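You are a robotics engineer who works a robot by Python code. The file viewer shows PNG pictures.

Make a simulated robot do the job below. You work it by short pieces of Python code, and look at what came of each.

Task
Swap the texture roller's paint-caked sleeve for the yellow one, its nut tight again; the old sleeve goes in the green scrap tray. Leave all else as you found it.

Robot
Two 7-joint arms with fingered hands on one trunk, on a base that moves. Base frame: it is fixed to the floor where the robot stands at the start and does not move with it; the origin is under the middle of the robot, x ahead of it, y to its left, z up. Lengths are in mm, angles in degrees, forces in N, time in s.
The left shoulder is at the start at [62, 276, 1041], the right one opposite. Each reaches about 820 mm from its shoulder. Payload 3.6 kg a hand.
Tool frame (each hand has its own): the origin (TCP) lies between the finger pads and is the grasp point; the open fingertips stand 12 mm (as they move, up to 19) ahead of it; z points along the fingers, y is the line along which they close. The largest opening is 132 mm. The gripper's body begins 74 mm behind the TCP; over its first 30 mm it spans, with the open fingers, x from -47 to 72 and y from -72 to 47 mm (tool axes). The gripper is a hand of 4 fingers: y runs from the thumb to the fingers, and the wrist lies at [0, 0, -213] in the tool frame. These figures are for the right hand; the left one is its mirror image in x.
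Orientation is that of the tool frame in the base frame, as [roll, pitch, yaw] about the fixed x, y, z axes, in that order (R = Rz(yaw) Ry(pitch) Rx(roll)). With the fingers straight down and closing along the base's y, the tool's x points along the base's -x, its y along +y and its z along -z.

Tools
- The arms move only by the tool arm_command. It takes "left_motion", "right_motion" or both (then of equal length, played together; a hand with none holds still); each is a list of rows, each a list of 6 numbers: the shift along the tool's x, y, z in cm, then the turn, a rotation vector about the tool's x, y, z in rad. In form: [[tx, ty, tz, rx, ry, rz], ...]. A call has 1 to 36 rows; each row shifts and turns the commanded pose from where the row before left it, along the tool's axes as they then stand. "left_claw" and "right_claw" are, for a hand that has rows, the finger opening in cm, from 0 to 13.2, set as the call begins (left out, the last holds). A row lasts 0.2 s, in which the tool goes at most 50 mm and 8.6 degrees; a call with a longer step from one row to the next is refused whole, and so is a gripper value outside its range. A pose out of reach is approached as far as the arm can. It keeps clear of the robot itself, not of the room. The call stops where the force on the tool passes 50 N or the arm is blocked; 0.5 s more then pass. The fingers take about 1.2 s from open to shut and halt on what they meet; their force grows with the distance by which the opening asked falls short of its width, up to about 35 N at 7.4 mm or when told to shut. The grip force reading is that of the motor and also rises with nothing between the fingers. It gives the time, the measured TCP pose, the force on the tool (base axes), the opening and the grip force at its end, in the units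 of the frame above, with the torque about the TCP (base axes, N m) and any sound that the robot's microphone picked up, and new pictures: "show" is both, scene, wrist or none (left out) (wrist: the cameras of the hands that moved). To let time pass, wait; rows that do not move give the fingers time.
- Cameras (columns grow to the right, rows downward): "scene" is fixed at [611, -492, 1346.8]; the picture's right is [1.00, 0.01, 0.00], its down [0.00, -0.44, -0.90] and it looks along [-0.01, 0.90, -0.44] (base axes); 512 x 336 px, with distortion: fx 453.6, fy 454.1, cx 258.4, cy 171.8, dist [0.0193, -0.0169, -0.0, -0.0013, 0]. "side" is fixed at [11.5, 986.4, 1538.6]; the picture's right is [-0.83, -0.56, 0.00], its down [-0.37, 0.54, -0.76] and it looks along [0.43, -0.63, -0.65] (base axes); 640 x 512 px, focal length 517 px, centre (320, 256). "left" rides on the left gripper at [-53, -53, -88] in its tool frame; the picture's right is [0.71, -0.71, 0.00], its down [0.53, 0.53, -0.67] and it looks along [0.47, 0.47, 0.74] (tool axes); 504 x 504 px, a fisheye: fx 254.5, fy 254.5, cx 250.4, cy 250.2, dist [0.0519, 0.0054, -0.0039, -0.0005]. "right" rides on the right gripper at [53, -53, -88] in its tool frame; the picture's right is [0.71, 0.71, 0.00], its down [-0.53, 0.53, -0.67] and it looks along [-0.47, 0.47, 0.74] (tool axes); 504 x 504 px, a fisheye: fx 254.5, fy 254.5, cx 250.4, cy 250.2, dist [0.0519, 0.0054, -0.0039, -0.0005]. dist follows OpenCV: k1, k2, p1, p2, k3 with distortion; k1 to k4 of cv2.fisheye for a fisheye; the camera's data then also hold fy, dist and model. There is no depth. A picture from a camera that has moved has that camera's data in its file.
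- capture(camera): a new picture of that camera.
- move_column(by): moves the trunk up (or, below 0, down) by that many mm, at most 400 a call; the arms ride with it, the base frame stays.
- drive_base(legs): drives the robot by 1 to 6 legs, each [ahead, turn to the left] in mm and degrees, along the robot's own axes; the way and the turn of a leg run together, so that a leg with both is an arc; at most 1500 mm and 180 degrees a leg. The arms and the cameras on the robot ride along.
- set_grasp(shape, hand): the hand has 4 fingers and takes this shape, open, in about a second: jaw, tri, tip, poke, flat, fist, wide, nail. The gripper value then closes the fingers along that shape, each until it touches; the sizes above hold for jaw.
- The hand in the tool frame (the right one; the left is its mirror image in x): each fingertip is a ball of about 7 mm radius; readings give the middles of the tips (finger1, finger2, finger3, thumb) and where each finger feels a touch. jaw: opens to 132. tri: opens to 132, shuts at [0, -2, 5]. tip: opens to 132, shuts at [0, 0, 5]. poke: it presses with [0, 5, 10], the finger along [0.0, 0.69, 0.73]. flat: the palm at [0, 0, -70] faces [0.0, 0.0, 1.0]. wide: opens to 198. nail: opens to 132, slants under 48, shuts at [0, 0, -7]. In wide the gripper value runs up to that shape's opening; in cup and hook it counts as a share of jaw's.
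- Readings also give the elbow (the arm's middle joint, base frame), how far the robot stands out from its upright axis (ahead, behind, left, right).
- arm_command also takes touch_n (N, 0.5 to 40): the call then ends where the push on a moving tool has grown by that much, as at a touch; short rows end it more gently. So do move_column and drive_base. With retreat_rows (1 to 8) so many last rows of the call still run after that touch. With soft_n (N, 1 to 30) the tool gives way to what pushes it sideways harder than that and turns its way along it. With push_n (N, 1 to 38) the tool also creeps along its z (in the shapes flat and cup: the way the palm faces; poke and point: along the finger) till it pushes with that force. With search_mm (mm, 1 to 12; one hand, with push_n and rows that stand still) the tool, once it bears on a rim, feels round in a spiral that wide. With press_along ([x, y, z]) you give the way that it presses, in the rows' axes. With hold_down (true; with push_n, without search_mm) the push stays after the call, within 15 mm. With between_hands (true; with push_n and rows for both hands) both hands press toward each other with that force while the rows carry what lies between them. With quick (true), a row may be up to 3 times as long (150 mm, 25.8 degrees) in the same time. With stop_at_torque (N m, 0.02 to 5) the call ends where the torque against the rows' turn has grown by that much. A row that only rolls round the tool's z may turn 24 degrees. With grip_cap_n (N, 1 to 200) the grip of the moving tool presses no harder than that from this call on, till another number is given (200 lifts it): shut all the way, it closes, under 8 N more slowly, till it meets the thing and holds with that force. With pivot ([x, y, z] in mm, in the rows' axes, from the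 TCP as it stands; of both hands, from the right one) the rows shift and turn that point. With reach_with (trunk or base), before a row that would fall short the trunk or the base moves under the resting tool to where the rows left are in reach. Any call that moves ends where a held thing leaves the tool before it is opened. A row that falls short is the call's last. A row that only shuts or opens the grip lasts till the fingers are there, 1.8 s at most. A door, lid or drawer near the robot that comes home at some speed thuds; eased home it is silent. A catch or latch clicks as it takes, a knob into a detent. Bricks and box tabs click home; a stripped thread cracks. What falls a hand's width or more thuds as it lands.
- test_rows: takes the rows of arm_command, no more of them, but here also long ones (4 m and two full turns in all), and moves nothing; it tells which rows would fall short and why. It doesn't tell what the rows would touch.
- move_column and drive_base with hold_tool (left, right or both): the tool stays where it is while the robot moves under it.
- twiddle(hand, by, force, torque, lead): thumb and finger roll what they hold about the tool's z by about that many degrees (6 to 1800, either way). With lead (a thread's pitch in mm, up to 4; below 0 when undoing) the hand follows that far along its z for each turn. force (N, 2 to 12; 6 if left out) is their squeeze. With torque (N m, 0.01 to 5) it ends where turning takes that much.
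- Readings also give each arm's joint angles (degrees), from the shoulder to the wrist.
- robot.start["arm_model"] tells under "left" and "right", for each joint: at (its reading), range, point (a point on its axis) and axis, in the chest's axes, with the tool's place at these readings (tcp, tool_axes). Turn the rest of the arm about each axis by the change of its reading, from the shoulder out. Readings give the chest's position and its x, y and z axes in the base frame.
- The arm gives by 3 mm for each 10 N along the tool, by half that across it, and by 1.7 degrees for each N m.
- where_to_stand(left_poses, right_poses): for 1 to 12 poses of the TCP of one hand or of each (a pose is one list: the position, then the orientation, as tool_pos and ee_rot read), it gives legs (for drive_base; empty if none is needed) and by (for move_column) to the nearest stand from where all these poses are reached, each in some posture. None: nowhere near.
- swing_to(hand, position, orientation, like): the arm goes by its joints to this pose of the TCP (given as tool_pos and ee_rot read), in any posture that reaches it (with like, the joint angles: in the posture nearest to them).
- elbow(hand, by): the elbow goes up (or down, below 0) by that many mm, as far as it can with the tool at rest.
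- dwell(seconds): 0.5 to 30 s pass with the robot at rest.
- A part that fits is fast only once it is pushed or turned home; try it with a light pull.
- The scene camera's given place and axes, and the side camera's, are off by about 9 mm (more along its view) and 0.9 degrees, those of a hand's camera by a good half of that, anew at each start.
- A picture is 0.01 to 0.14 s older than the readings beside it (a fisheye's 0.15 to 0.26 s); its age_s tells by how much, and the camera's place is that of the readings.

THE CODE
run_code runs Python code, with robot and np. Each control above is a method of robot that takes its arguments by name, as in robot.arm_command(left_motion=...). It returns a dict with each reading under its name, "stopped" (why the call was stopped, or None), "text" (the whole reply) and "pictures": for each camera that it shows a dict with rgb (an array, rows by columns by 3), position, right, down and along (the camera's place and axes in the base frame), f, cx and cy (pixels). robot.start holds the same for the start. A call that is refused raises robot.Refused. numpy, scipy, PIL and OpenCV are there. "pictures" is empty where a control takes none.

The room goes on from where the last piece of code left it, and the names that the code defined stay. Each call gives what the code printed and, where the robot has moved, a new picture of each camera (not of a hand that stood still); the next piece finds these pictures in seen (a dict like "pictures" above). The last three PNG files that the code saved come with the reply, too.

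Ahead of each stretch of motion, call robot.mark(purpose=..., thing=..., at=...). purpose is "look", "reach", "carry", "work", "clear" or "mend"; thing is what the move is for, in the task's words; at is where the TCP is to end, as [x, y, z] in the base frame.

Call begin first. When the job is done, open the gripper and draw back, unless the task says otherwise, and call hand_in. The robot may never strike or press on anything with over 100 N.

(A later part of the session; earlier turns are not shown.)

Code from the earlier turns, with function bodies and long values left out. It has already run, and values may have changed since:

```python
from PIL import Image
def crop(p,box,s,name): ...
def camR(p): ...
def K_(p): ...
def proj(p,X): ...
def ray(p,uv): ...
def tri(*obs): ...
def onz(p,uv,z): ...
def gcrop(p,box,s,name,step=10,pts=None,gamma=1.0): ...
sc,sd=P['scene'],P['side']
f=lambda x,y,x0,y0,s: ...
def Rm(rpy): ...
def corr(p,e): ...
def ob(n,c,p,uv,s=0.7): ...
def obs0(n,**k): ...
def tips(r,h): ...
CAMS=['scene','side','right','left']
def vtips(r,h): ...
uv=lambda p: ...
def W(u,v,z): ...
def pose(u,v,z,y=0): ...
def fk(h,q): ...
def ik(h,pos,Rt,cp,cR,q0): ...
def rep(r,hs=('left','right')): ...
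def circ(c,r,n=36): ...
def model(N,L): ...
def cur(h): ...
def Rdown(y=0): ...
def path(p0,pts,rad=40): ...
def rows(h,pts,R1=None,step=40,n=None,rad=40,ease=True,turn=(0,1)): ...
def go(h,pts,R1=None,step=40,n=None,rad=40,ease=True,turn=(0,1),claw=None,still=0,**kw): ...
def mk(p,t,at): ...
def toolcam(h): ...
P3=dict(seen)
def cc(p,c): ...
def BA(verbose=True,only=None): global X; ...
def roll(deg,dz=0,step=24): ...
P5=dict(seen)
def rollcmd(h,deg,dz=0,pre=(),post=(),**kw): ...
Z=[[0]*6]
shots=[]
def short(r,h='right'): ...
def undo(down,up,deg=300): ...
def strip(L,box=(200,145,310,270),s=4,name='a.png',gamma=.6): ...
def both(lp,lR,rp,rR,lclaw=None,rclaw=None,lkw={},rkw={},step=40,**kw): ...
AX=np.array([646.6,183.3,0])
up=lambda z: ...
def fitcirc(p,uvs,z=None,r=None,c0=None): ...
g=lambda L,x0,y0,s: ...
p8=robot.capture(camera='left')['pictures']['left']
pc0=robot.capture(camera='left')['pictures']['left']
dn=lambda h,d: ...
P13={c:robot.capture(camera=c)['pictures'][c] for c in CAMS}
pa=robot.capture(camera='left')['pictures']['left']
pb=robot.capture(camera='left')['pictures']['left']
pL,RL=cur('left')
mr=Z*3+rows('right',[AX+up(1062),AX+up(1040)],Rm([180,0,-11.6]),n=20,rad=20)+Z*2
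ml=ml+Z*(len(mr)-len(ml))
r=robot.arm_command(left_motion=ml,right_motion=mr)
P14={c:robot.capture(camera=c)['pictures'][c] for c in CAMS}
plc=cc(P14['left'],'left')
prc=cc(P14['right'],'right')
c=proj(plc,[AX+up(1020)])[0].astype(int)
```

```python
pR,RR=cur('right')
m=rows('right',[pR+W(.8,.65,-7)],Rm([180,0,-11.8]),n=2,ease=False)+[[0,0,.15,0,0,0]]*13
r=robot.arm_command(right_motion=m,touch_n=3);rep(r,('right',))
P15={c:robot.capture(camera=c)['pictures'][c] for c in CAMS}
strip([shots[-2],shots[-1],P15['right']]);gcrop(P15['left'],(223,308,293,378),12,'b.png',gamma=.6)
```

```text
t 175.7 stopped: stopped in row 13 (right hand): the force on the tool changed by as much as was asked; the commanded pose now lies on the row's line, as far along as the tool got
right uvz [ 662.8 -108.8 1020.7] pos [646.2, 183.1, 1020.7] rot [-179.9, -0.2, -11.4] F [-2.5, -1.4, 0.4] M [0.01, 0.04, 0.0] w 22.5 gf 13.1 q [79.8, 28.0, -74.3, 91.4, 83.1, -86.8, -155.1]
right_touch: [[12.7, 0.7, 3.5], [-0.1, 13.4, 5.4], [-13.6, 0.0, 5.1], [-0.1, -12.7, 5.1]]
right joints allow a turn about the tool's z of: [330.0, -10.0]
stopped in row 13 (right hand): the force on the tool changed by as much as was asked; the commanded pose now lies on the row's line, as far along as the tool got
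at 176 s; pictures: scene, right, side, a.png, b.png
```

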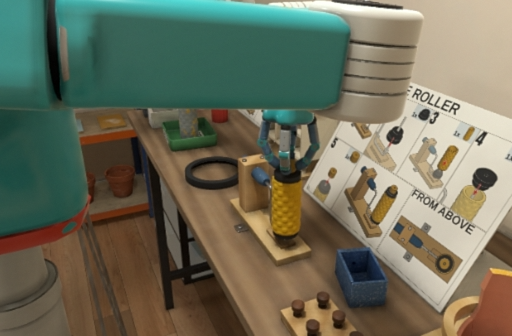

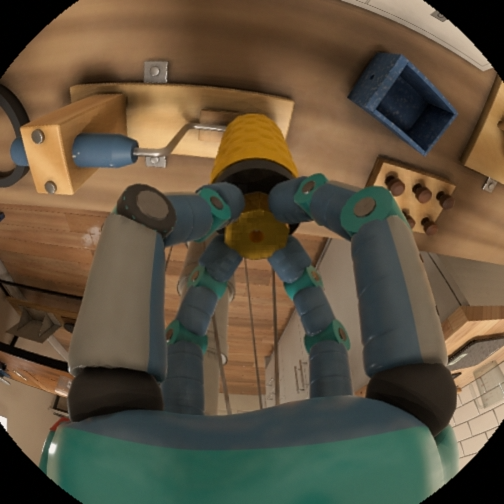

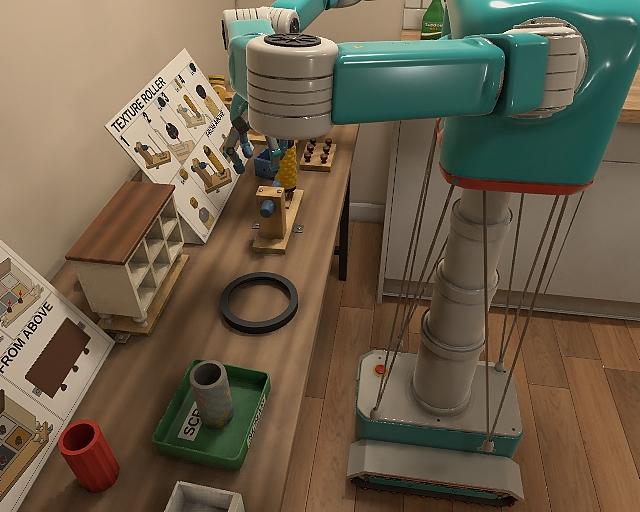

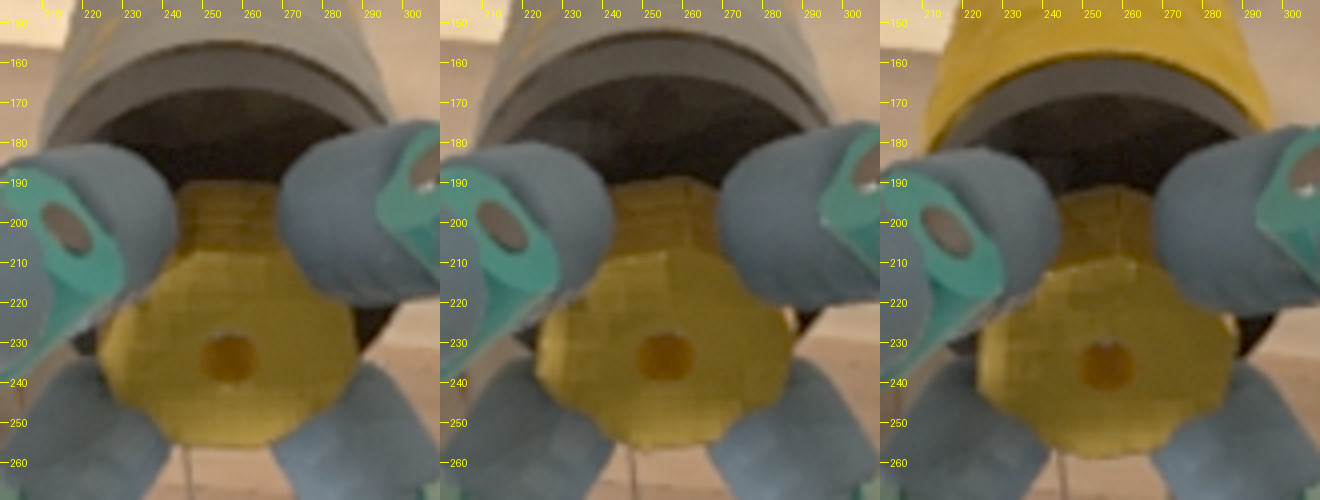

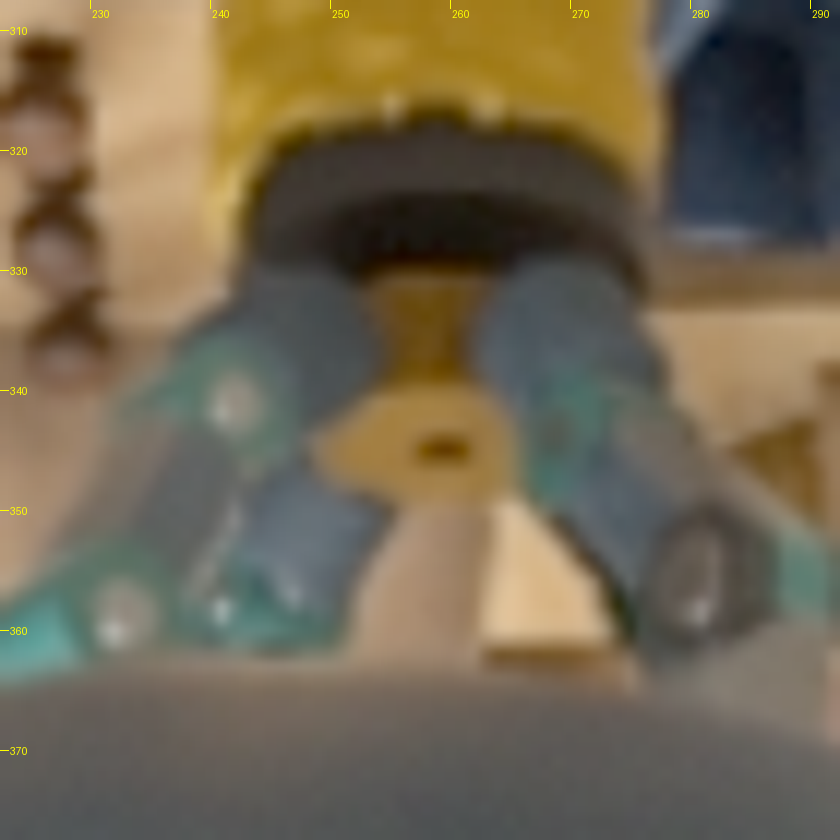

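```python
mk('work',"the roller's nut",[646.2,183.1,1017.5])
shots2=[P15['right']]
def do_up(dz,deg=300):
    r=robot.arm_command(right_motion=roll(deg,dz,23.5)+Z*2,stop_at_torque=0.18);short(r)
    print([l for l in r['text'].split('\n') if not l.startswith(('time','left','right_t','right_e','right_f','right_m','right_g','right_s','right_j','trunk','robot','stands','chest'))])
    shots2.append(robot.capture(camera='right')['pictures']['right']);return r
def regrip(dz,deg=300,cap=12):
    r=robot.arm_command(right_motion=Z+roll(-deg,-dz,23.5),right_claw=4.2);short(r)
    r=robot.arm_command(right_motion=Z,right_claw=0,grip_cap_n=cap);short(r)
    shots2.append(robot.capture(camera='right')['pictures']['right']);return r
r=do_up(1.8)
if not r['stopped']:
    regrip(1.2);r=do_up(1.4)
strip([shots2[0],shots2[2],shots2[3]])
```

```text
179.2 [645.6, 183.0, 1018.7] [179.9, 0.2, 48.5] F [-2.1, -0.9, 2.5] M [-0.01, 0.03, 0.04] w 22.6 13.2 q7 141.4 
["right joints allow a turn about the tool's z of: [30.0, -310.0]"]
183.4 [646.8, 182.9, 1020.8] [180.0, 0.0, -11.4] F [0.2, -0.6, -0.1] M [-0.02, -0.05, -0.01] w 42.5 0.0 q7 -155.2 
184.7 [646.0, 183.3, 1018.9] [179.9, 0.1, -11.5] F [-0.5, 0.7, -0.4] M [0.02, 0.01, 0.05] w 23.7 8.1 q7 -155.0 
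187.8 [647.1, 184.5, 1018.2] [-179.9, 0.2, 48.4] F [-2.5, -0.5, -0.4] M [-0.02, -0.02, 0.01] w 23.3 12.1 q7 141.4 
["right joints allow a turn about the tool's z of: [30.0, -310.0]"]
at 188 s; pictures: scene, right, side, a.png
```

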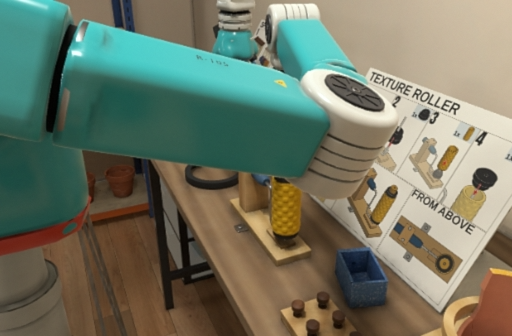

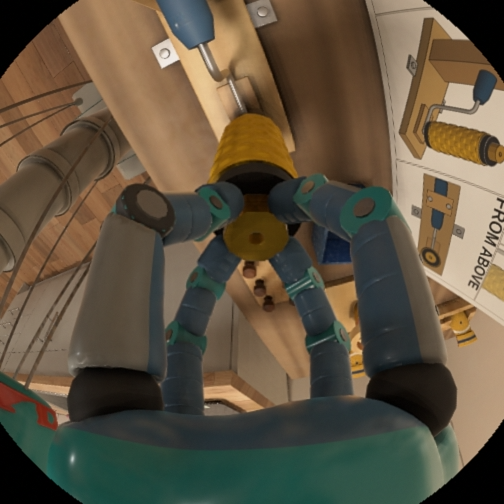

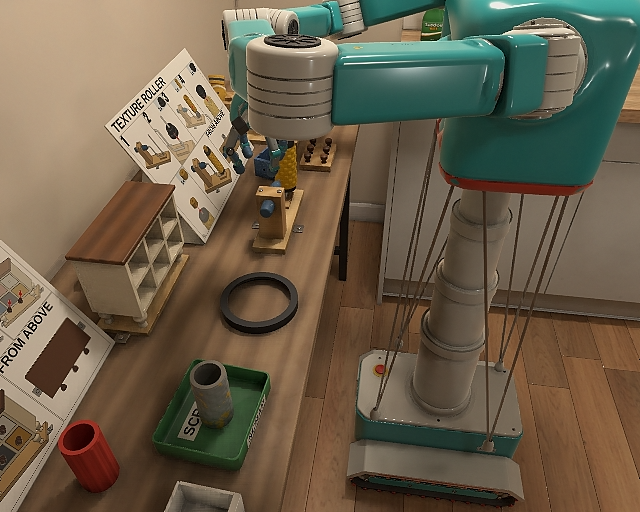

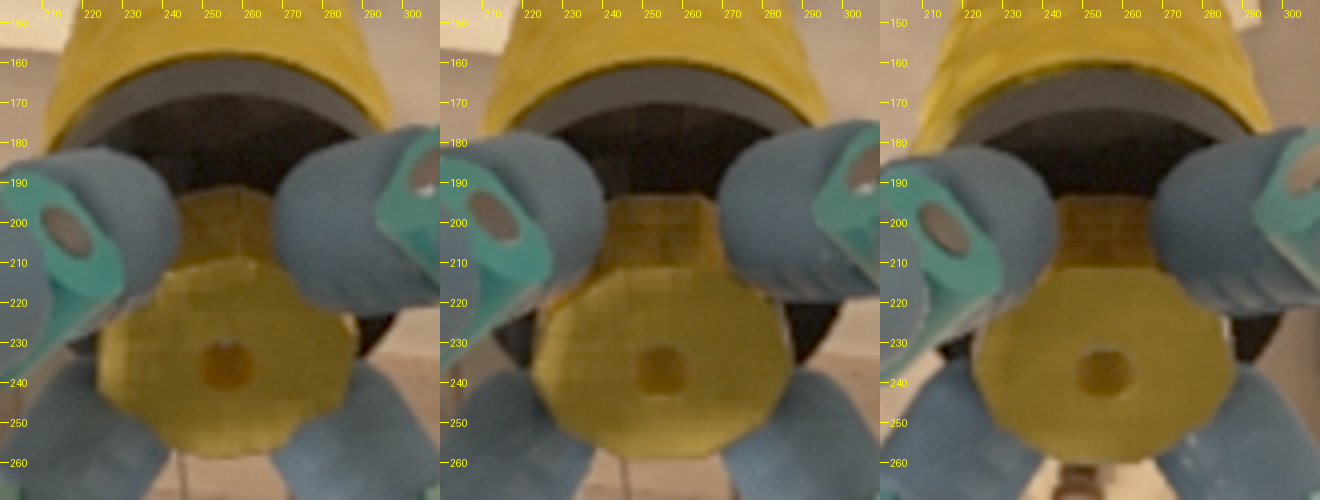

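```python
for i in range(3):
    regrip(0.6);r=do_up(1.2)
    if r['stopped'] or abs(r['right_moment'][2])>.12: break
strip(shots2[-3:])
```

```text
192.0 [647.6, 183.8, 1018.2] [179.7, -0.1, -11.1] F [1.4, -0.2, 0.2] M [-0.04, -0.02, -0.01] w 42.1 0.0 q7 -155.5 
193.3 [648.1, 183.6, 1017.7] [179.8, -0.1, -11.4] F [1.2, 0.3, 0.1] M [-0.03, -0.01, -0.04] w 24.3 8.3 q7 -155.4 
196.5 [647.4, 184.2, 1017.4] [-179.8, -0.1, 48.4] F [-1.3, 1.3, 0.6] M [0.0, 0.05, 0.03] w 23.1 12.9 q7 141.5 
["right joints allow a turn about the tool's z of: [40.0, -310.0]"]
200.6 [647.9, 184.5, 1017.7] [179.9, 0.1, -11.5] F [-0.1, -0.6, 0.5] M [-0.02, 0.0, 0.01] w 42.5 0.0 q7 -155.3 
202.1 [647.9, 184.4, 1017.7] [179.8, 0.0, -11.8] F [-0.2, 0.1, -0.6] M [0.01, 0.02, -0.01] w 21.1 12.4 q7 -155.1 
205.3 [645.6, 184.6, 1016.2] [-180.0, 0.3, 48.4] F [-2.2, -0.8, -0.6] M [-0.02, 0.03, 0.02] w 21.9 12.0 q7 141.7 
["right joints allow a turn about the tool's z of: [40.0, -310.0]"]
209.5 [646.9, 183.6, 1016.6] [179.8, 0.0, -11.3] F [0.0, 0.4, -0.3] M [0.03, 0.01, 0.01] w 42.5 0.1 q7 -155.4 
211.2 [647.9, 183.5, 1015.7] [179.8, 0.0, -11.3] F [0.4, -0.3, 0.1] M [-0.01, 0.01, 0.03] w 23.2 11.9 q7 -155.3 
214.1 [646.3, 186.2, 1015.9] [-179.9, 0.2, 102.6] F [1.3, 3.3, 0.6] M [-0.07, -0.01, -0.3] w 23.4 11.9 q7 88.6 stopped in row 13 (right hand): the torque grew by the amount asked; the commanded pose is now the measured one
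["right joints allow a turn about the tool's z of: [90.0, -260.0]", 'stopped in row 13 (right hand): the torque grew by the amount asked; the commanded pose is now the measured one']
at 214 s; pictures: scene, right, side, a.png
```

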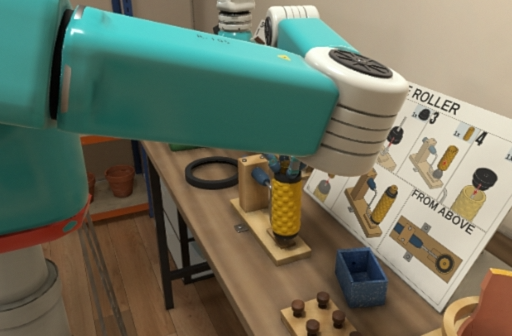

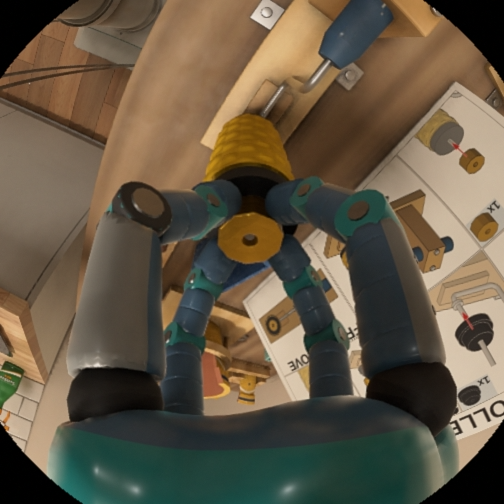

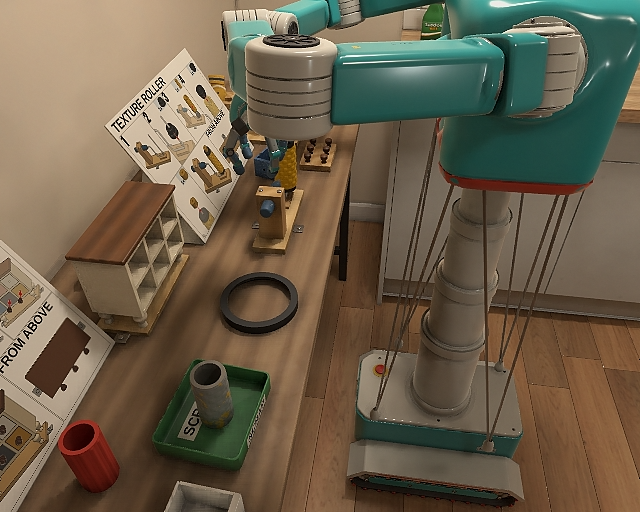

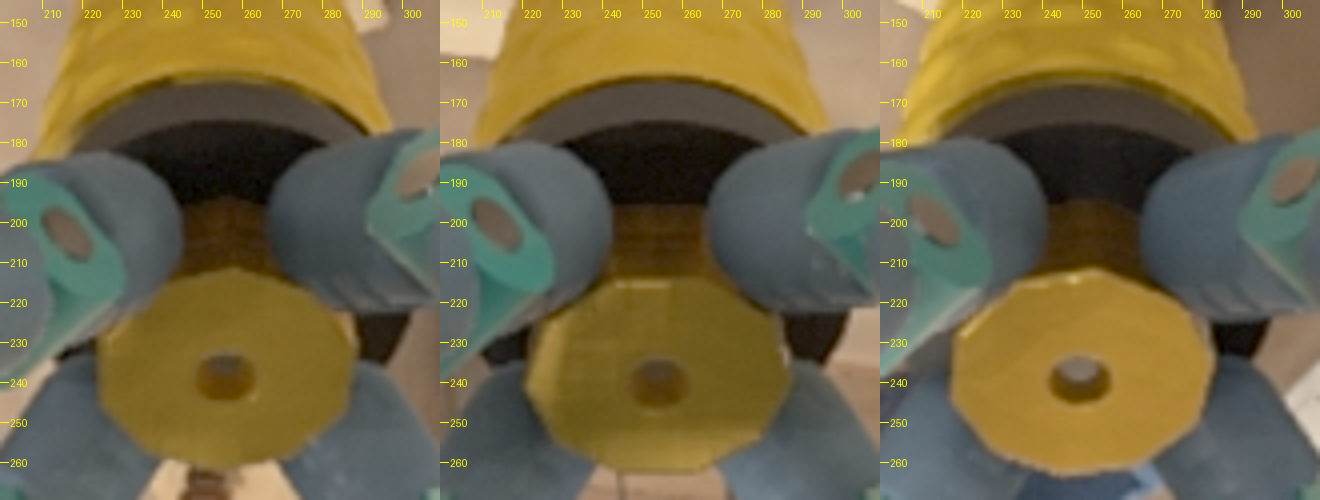

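```python
pR,RR=cur('right')
r=robot.arm_command(right_motion=rows('right',[pR+[-.6,-1.7,0]],n=1)+Z*2,right_claw=0,grip_cap_n=28);short(r)
shots3=[robot.capture(camera='right')['pictures']['right']]
for i in range(8):
    r=robot.arm_command(right_motion=roll(2.5)+Z);short(r)
    ex=[l for l in r['text'].split('\n') if any(w in l.lower() for w in('sound','crack','click','hear'))]
    if ex: print(ex);break
    if r['right_moment'][2]<-0.42: break
shots3.append(robot.capture(camera='right')['pictures']['right']);strip(shots3,s=5)
```

```text
215.2 [646.8, 186.6, 1015.6] [179.9, -0.1, 102.7] F [2.7, 10.0, 0.1] M [-0.04, -0.04, -0.23] w 23.4 27.9 q7 88.7 
216.1 [646.6, 186.5, 1015.6] [179.9, -0.1, 100.7] F [4.6, 8.6, -0.5] M [-0.04, -0.05, -0.05] w 23.6 27.9 q7 90.9 
217.0 [646.0, 186.4, 1015.5] [179.8, 0.1, 98.1] F [2.9, 7.7, 0.9] M [0.03, -0.05, 0.01] w 23.6 28.1 q7 93.4 
217.9 [646.6, 186.3, 1014.8] [179.9, 0.1, 95.6] F [2.6, 4.6, -1.1] M [0.03, -0.07, 0.07] w 23.9 28.3 q7 95.8 
218.8 [646.8, 185.0, 1014.5] [-179.9, -0.1, 93.1] F [2.0, 3.1, 0.1] M [0.06, -0.03, 0.08] w 23.8 28.2 q7 97.9 
219.7 [646.6, 184.7, 1014.5] [179.9, 0.0, 91.0] F [1.6, 2.5, 0.2] M [0.07, -0.03, 0.17] w 23.8 27.4 q7 100.1 
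220.6 [648.1, 183.8, 1014.7] [179.9, -0.3, 88.6] F [2.1, 2.3, 0.4] M [0.07, -0.04, 0.28] w 23.7 28.0 q7 102.7 
221.5 [648.1, 183.8, 1014.6] [179.8, 0.2, 86.2] F [2.2, 2.1, -0.4] M [0.09, -0.02, 0.31] w 23.7 27.6 q7 105.0 
222.4 [648.2, 183.6, 1014.7] [-179.9, 0.0, 83.9] F [1.0, 3.3, -1.5] M [0.09, -0.09, 0.3] w 24.1 27.6 q7 107.0
at 222 s; pictures: scene, right, side, a.png
```

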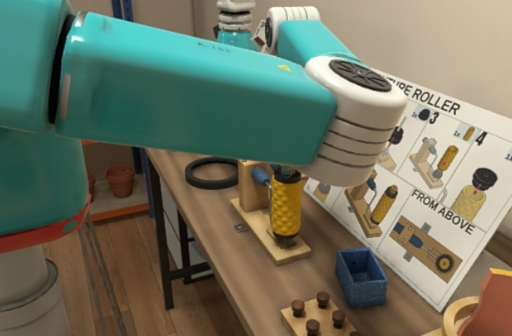

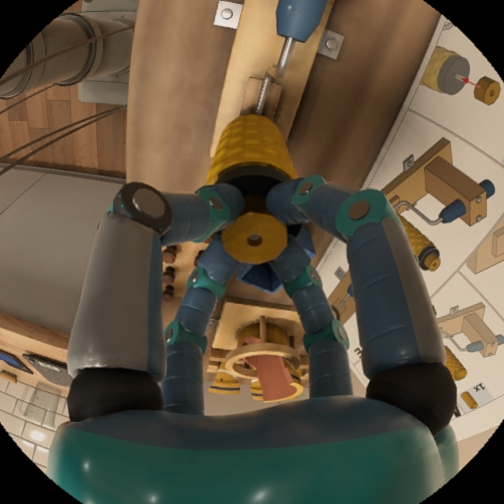

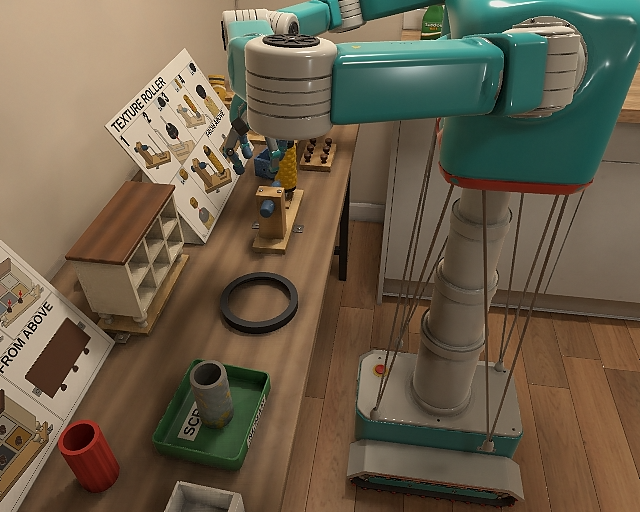

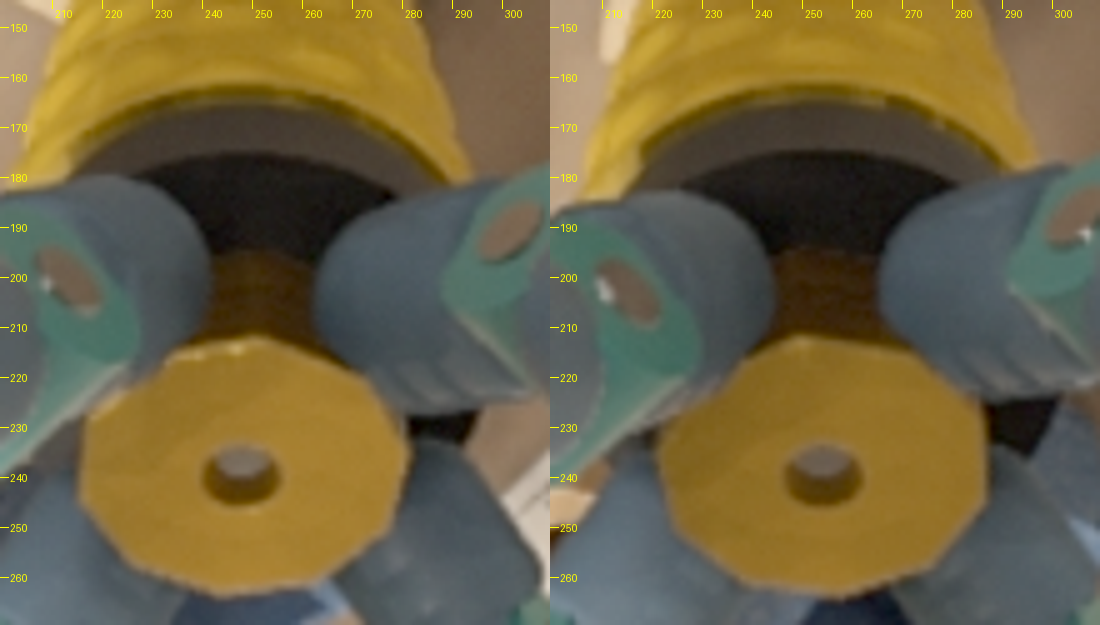

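```python
from scipy.ndimage import map_coordinates,gaussian_filter
from scipy.optimize import minimize
def nutang(p,z=1017.5,guess=(254,238),show=None):
    pc=cc(p,'right');im=gaussian_filter(p['rgb'].astype(float),(.6,.6,0));Yl=im[...,0]+im[...,1]-1.6*im[...,2]
    c0=onz(pc,guess,z)
    def poly(x,dr):
        a=np.radians(x[2]+36*np.arange(11));Vx=np.c_[np.cos(a),np.sin(a)]*(x[3]+dr)+x[:2]
        t=np.linspace(.06,.94,9)[:,None];Q=np.concatenate([Vx[i]*(1-t)+Vx[i+1]*t for i in range(10)])
        return proj(pc,np.c_[Q,np.full(len(Q),z)])
    def cost(x):
        a,b=poly(x,-.35),poly(x,.35)
        d=map_coordinates(Yl,a.T[::-1],order=1)-map_coordinates(Yl,b.T[::-1],order=1)
        return -np.mean(np.tanh(d/40))
    best=min((minimize(cost,[c0[0],c0[1],a0,rr],method='Nelder-Mead',options=dict(initial_simplex=np.array([c0[0],c0[1],a0,rr])+np.r_[np.zeros((1,4)),np.diag([.5,.5,4,.4])])) for a0 in range(0,36,9) for rr in (13.6,14.4)),key=lambda s:s.fun)
    if show is not None: show.append(gcrop(p,(205,195,305,275),4.5,None,pts=poly(best.x,0),gamma=.7))
    return round(best.x[2]%36,1),round(best.x[3],1),round(-best.fun,2)
ims=[]
for nm,p,gs in [('orig',P3['right'],(257.8,238.3)),('after twiddle',P5['right'],(252.3,235)),('stop',shots2[-1],(249.5,239.5)),('firm',shots3[0],(247.5,239.8)),('now',shots3[1],(254.3,240))]: print(nm,nutang(p,guess=gs,show=ims))
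im=Image.new('RGB',(450*3,360*2))
for k,i in enumerate(ims): im.paste(i,(k%3*450,k//3*360))
im.save('a.png')
```

```text
orig (np.float64(24.4), np.float64(14.1), np.float64(0.77))
after twiddle (np.float64(25.6), np.float64(13.6), np.float64(0.48))
stop (np.float64(32.7), np.float64(14.2), np.float64(0.91))
firm (np.float64(30.1), np.float64(13.9), np.float64(0.87))
now (np.float64(29.3), np.float64(14.4), np.float64(0.78))
at 222 s; pictures: a.png
```

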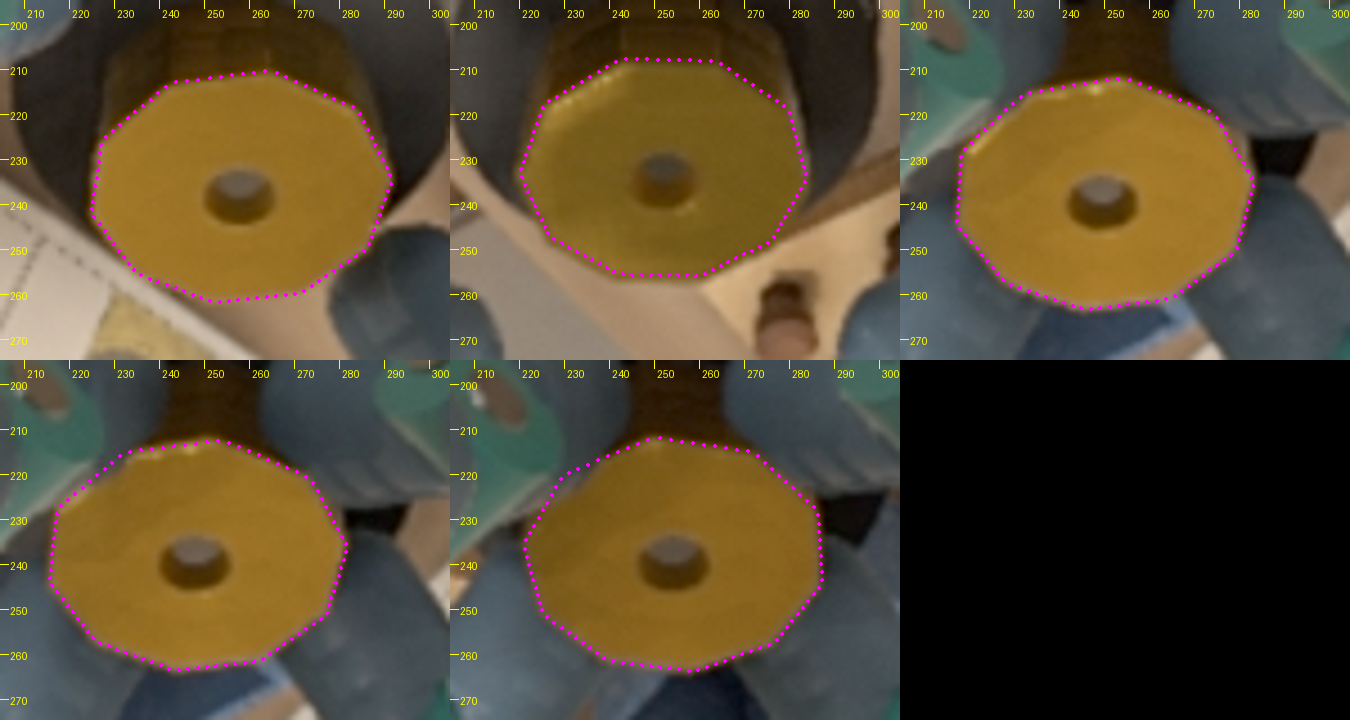

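```python
first=True
for i in range(6):
    kw=dict(right_claw=0,grip_cap_n=200) if first else {}
    first=False
    r=robot.arm_command(right_motion=roll(2.5)+Z,**kw);short(r)
    p=robot.capture(camera='right')['pictures']['right'];shots3.append(p);print('   nut',nutang(p,guess=(254.5,240)))
    ex=[l for l in r['text'].split('\n') if any(w in l.lower() for w in('sound','crack','click','hear'))]
    if ex: print(ex);break
    if r['right_moment'][2]>0.42: break
strip([shots3[1],shots3[-1]],s=5)
```

```text
223.3 [648.0, 183.6, 1014.5] [-180.0, -0.2, 81.4] F [1.8, 2.5, 0.8] M [0.06, -0.06, 0.37] w 24.1 35.1 q7 109.7 
   nut (np.float64(28.4), np.float64(14.1), np.float64(0.79))
224.2 [647.8, 183.4, 1014.5] [180.0, 0.0, 78.6] F [1.5, 1.4, -0.1] M [0.06, -0.06, 0.46] w 23.5 34.7 q7 112.4 
   nut (np.float64(26.5), np.float64(14.1), np.float64(0.76))
at 224 s; pictures: scene, right, side, a.png
```

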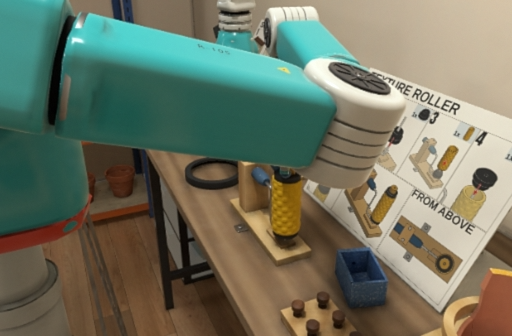

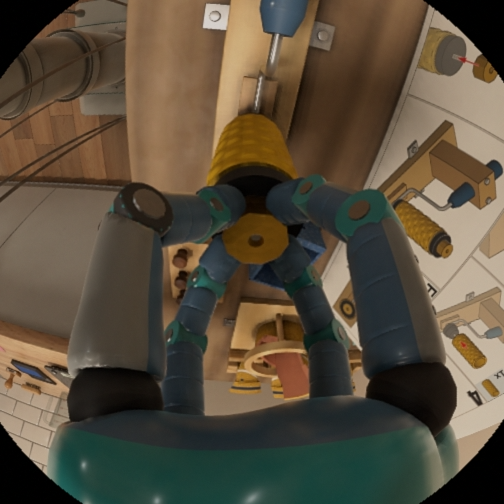

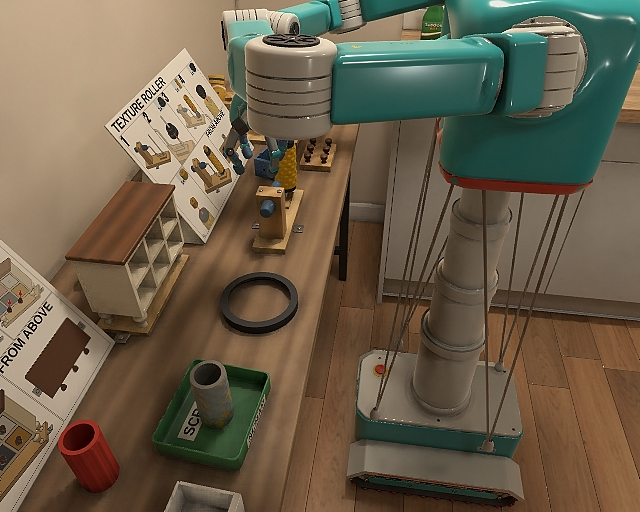

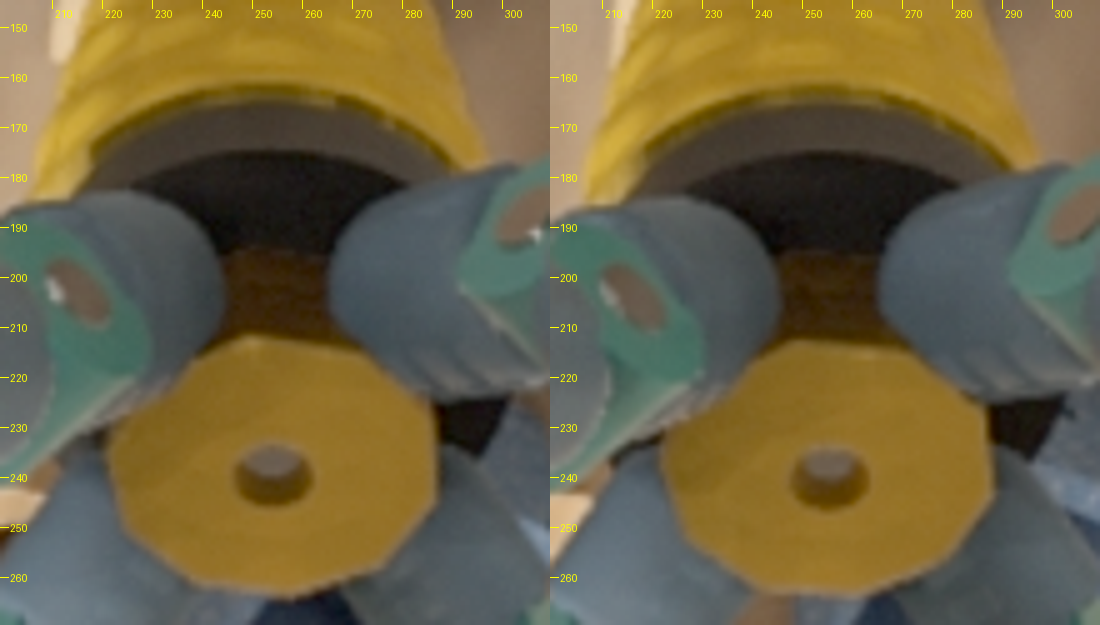

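```python
mk('clear',"the texture roller",W(570,-170,1170))
r=robot.arm_command(right_motion=Z*2,right_claw=7.0);rep(r,('right',))
pf=robot.capture(camera='right')['pictures']['right'];print(nutang(pf,guess=(255,240)))
pR,RR=cur('right')
r=both([W(570,200,1170)],Rdown(90),[pR+up(90),W(570,-170,1170)],Rdown(-45),rkw=dict(rad=60,turn=(.15,1)))
r=robot.dwell(seconds=1.0)
PF={c:robot.capture(camera=c)['pictures'][c] for c in CAMS}
strip([sc,PF['scene']],(262,150,312,245),11,gamma=.7)
im=Image.new('RGB',(1024,672));im.paste(Image.fromarray(sc['rgb']).crop((128,0,512,336)).resize((512,448)),(0,0));im.paste(Image.fromarray(PF['scene']['rgb']).crop((128,0,512,336)).resize((512,448)),(512,0));im.crop((0,0,1024,448)).save('b.png')
im=Image.new('RGB',(1120,900));im.paste(Image.fromarray(sd['rgb']).crop((20,50,380,512)).resize((560,719)),(0,0));im.paste(Image.fromarray(PF['side']['rgb']).crop((20,50,380,512)).resize((560,719)),(560,0));im.crop((0,0,1120,719)).save('c.png')
```

```text
t 225.7 stopped: None
right uvz [ 662.1 -109.3 1014.7] pos [645.8, 182.4, 1014.7] rot [179.9, 0.2, 78.1] F [-0.6, 0.3, 0.5] M [-0.04, -0.05, 0.02] w 70.0 gf 0.0 q [69.4, 23.6, -61.6, 91.0, 72.2, -98.1, 112.9]
right joints allow a turn about the tool's z of: [60.0, -280.0]
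(np.float64(27.1), np.float64(14.2), np.float64(0.81))
17 every row is in reach
left fingertips at the last pose, as now bent (base frame): [[415.0, 457.0, 1165.0], [397.0, 407.0, 1165.0], [447.0, 390.0, 1165.0], [465.0, 439.0, 1165.0]]
right fingertips at the last pose, as now bent (base frame): [[549.0, 102.0, 1165.0], [602.0, 127.0, 1165.0], [626.0, 74.
t 229.6 stopped: None
left uvz [ 570.6  199.9 1171.5] pos [431.6, 423.4, 1171.5] rot [-179.6, 0.2, -65.1] F [0.0, -0.2, -0.9] M [0.03, 0.02, 0.01] w 61.4 gf 0.1 q [87.0, 77.8, -67.0, 128.4, -72.8, 90.6, 69.9]
right uvz [ 569.8 -169.2 1169.2] pos [587.7, 88.9, 1169.2] rot [180.0, -0.1, 160.2] F [-0.9, 0.4, -0.9] M [-0.01, 0.02, -0.01] w 69.9 gf 0.1 q [88.0, 44.8, -60.6, 118.7, 101.7, -98.4, 48.3]
left joints allow a turn about the tool's z of: [240.0, -100.0]
right joints allow a turn about the tool's z of: [130.0, -220.0]
elbows [ 443.2  462.8 1377.4] [ 555.5 -452.8 1334.8]
at 231 s; pictures: scene, right, left, side, a.png, b.png, c.png
```

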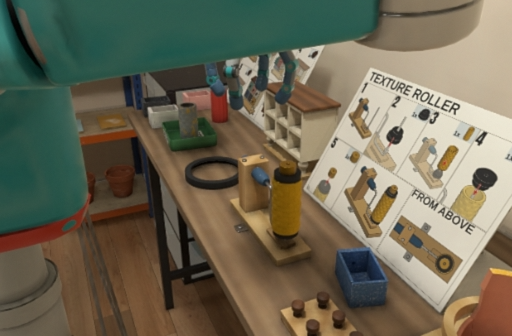

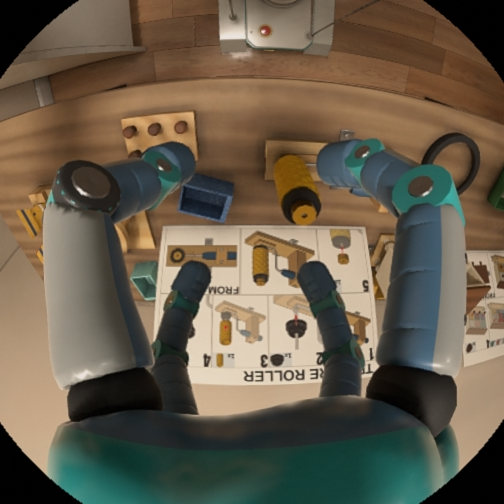

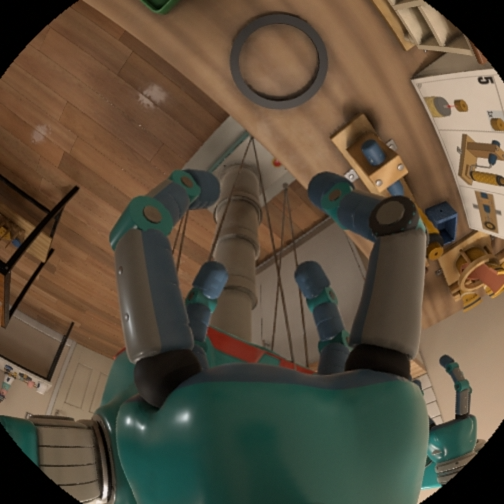

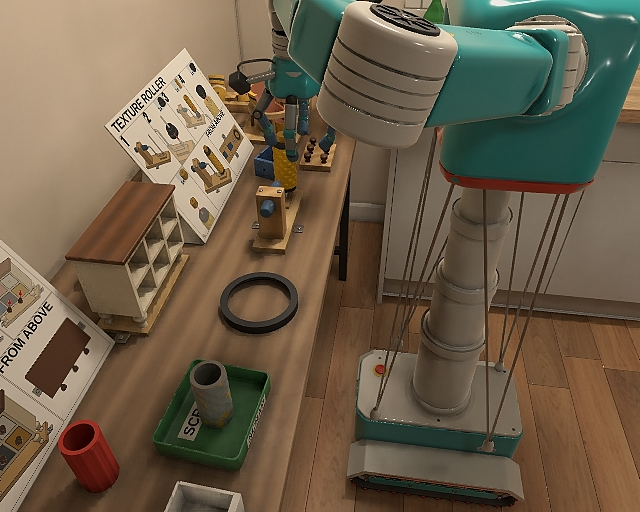

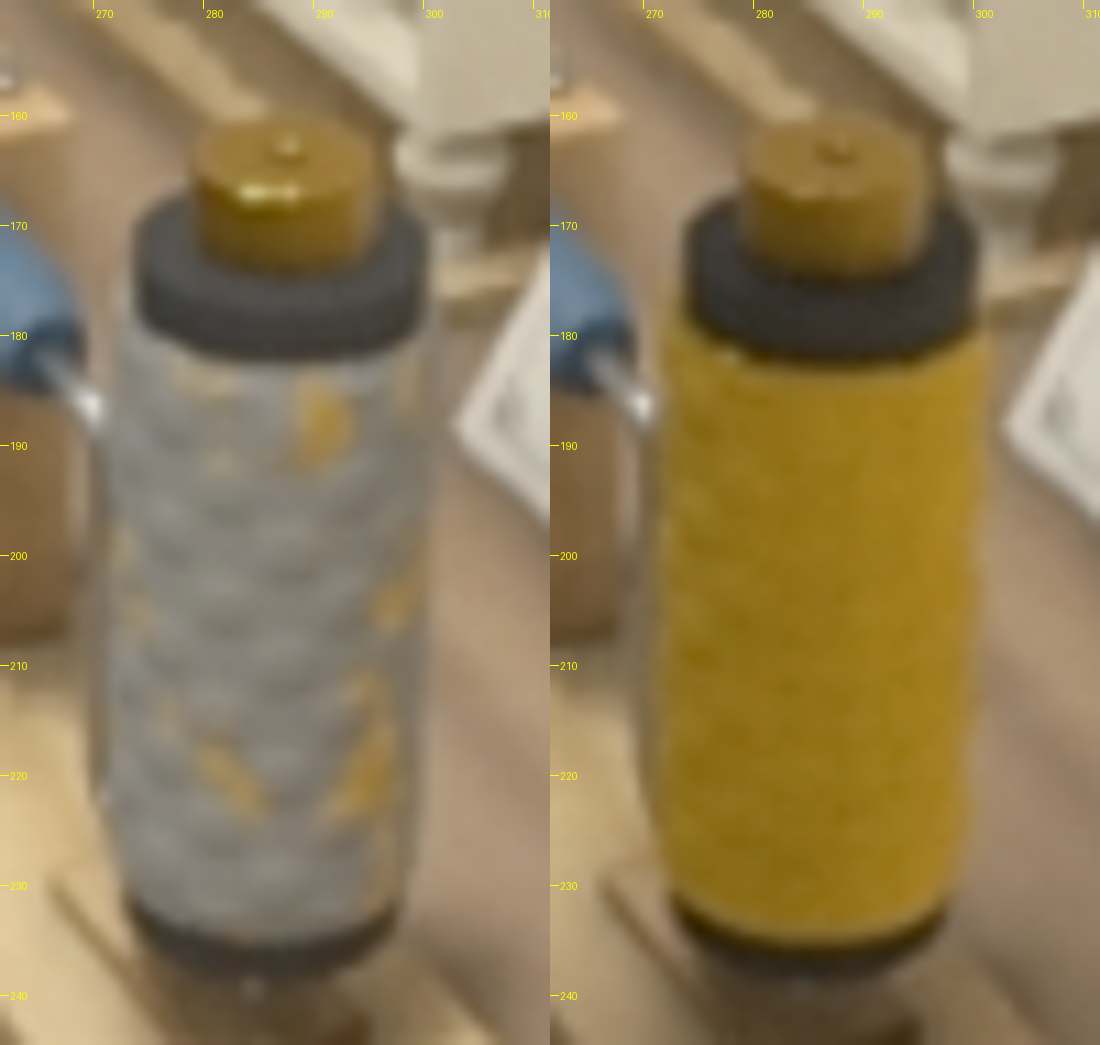

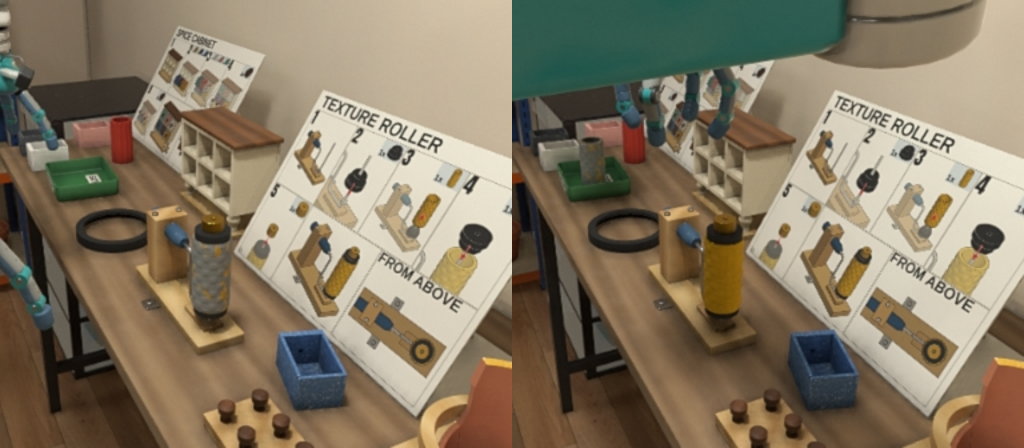

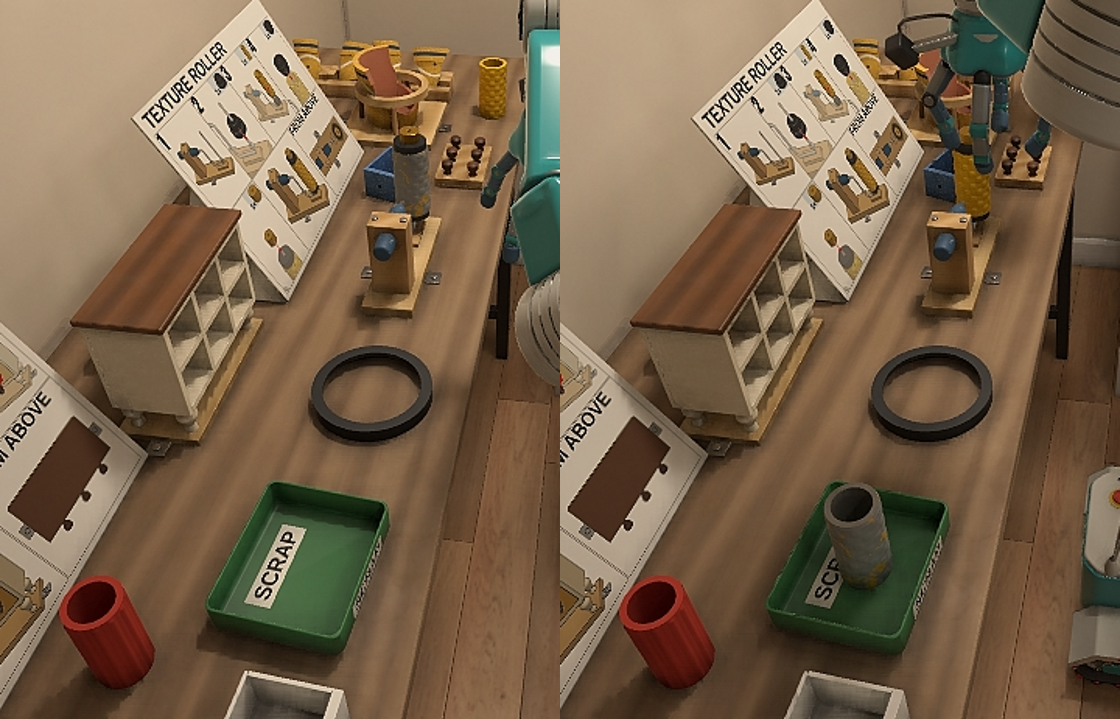

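Request:
hand_in()

```text
Handed in.
```

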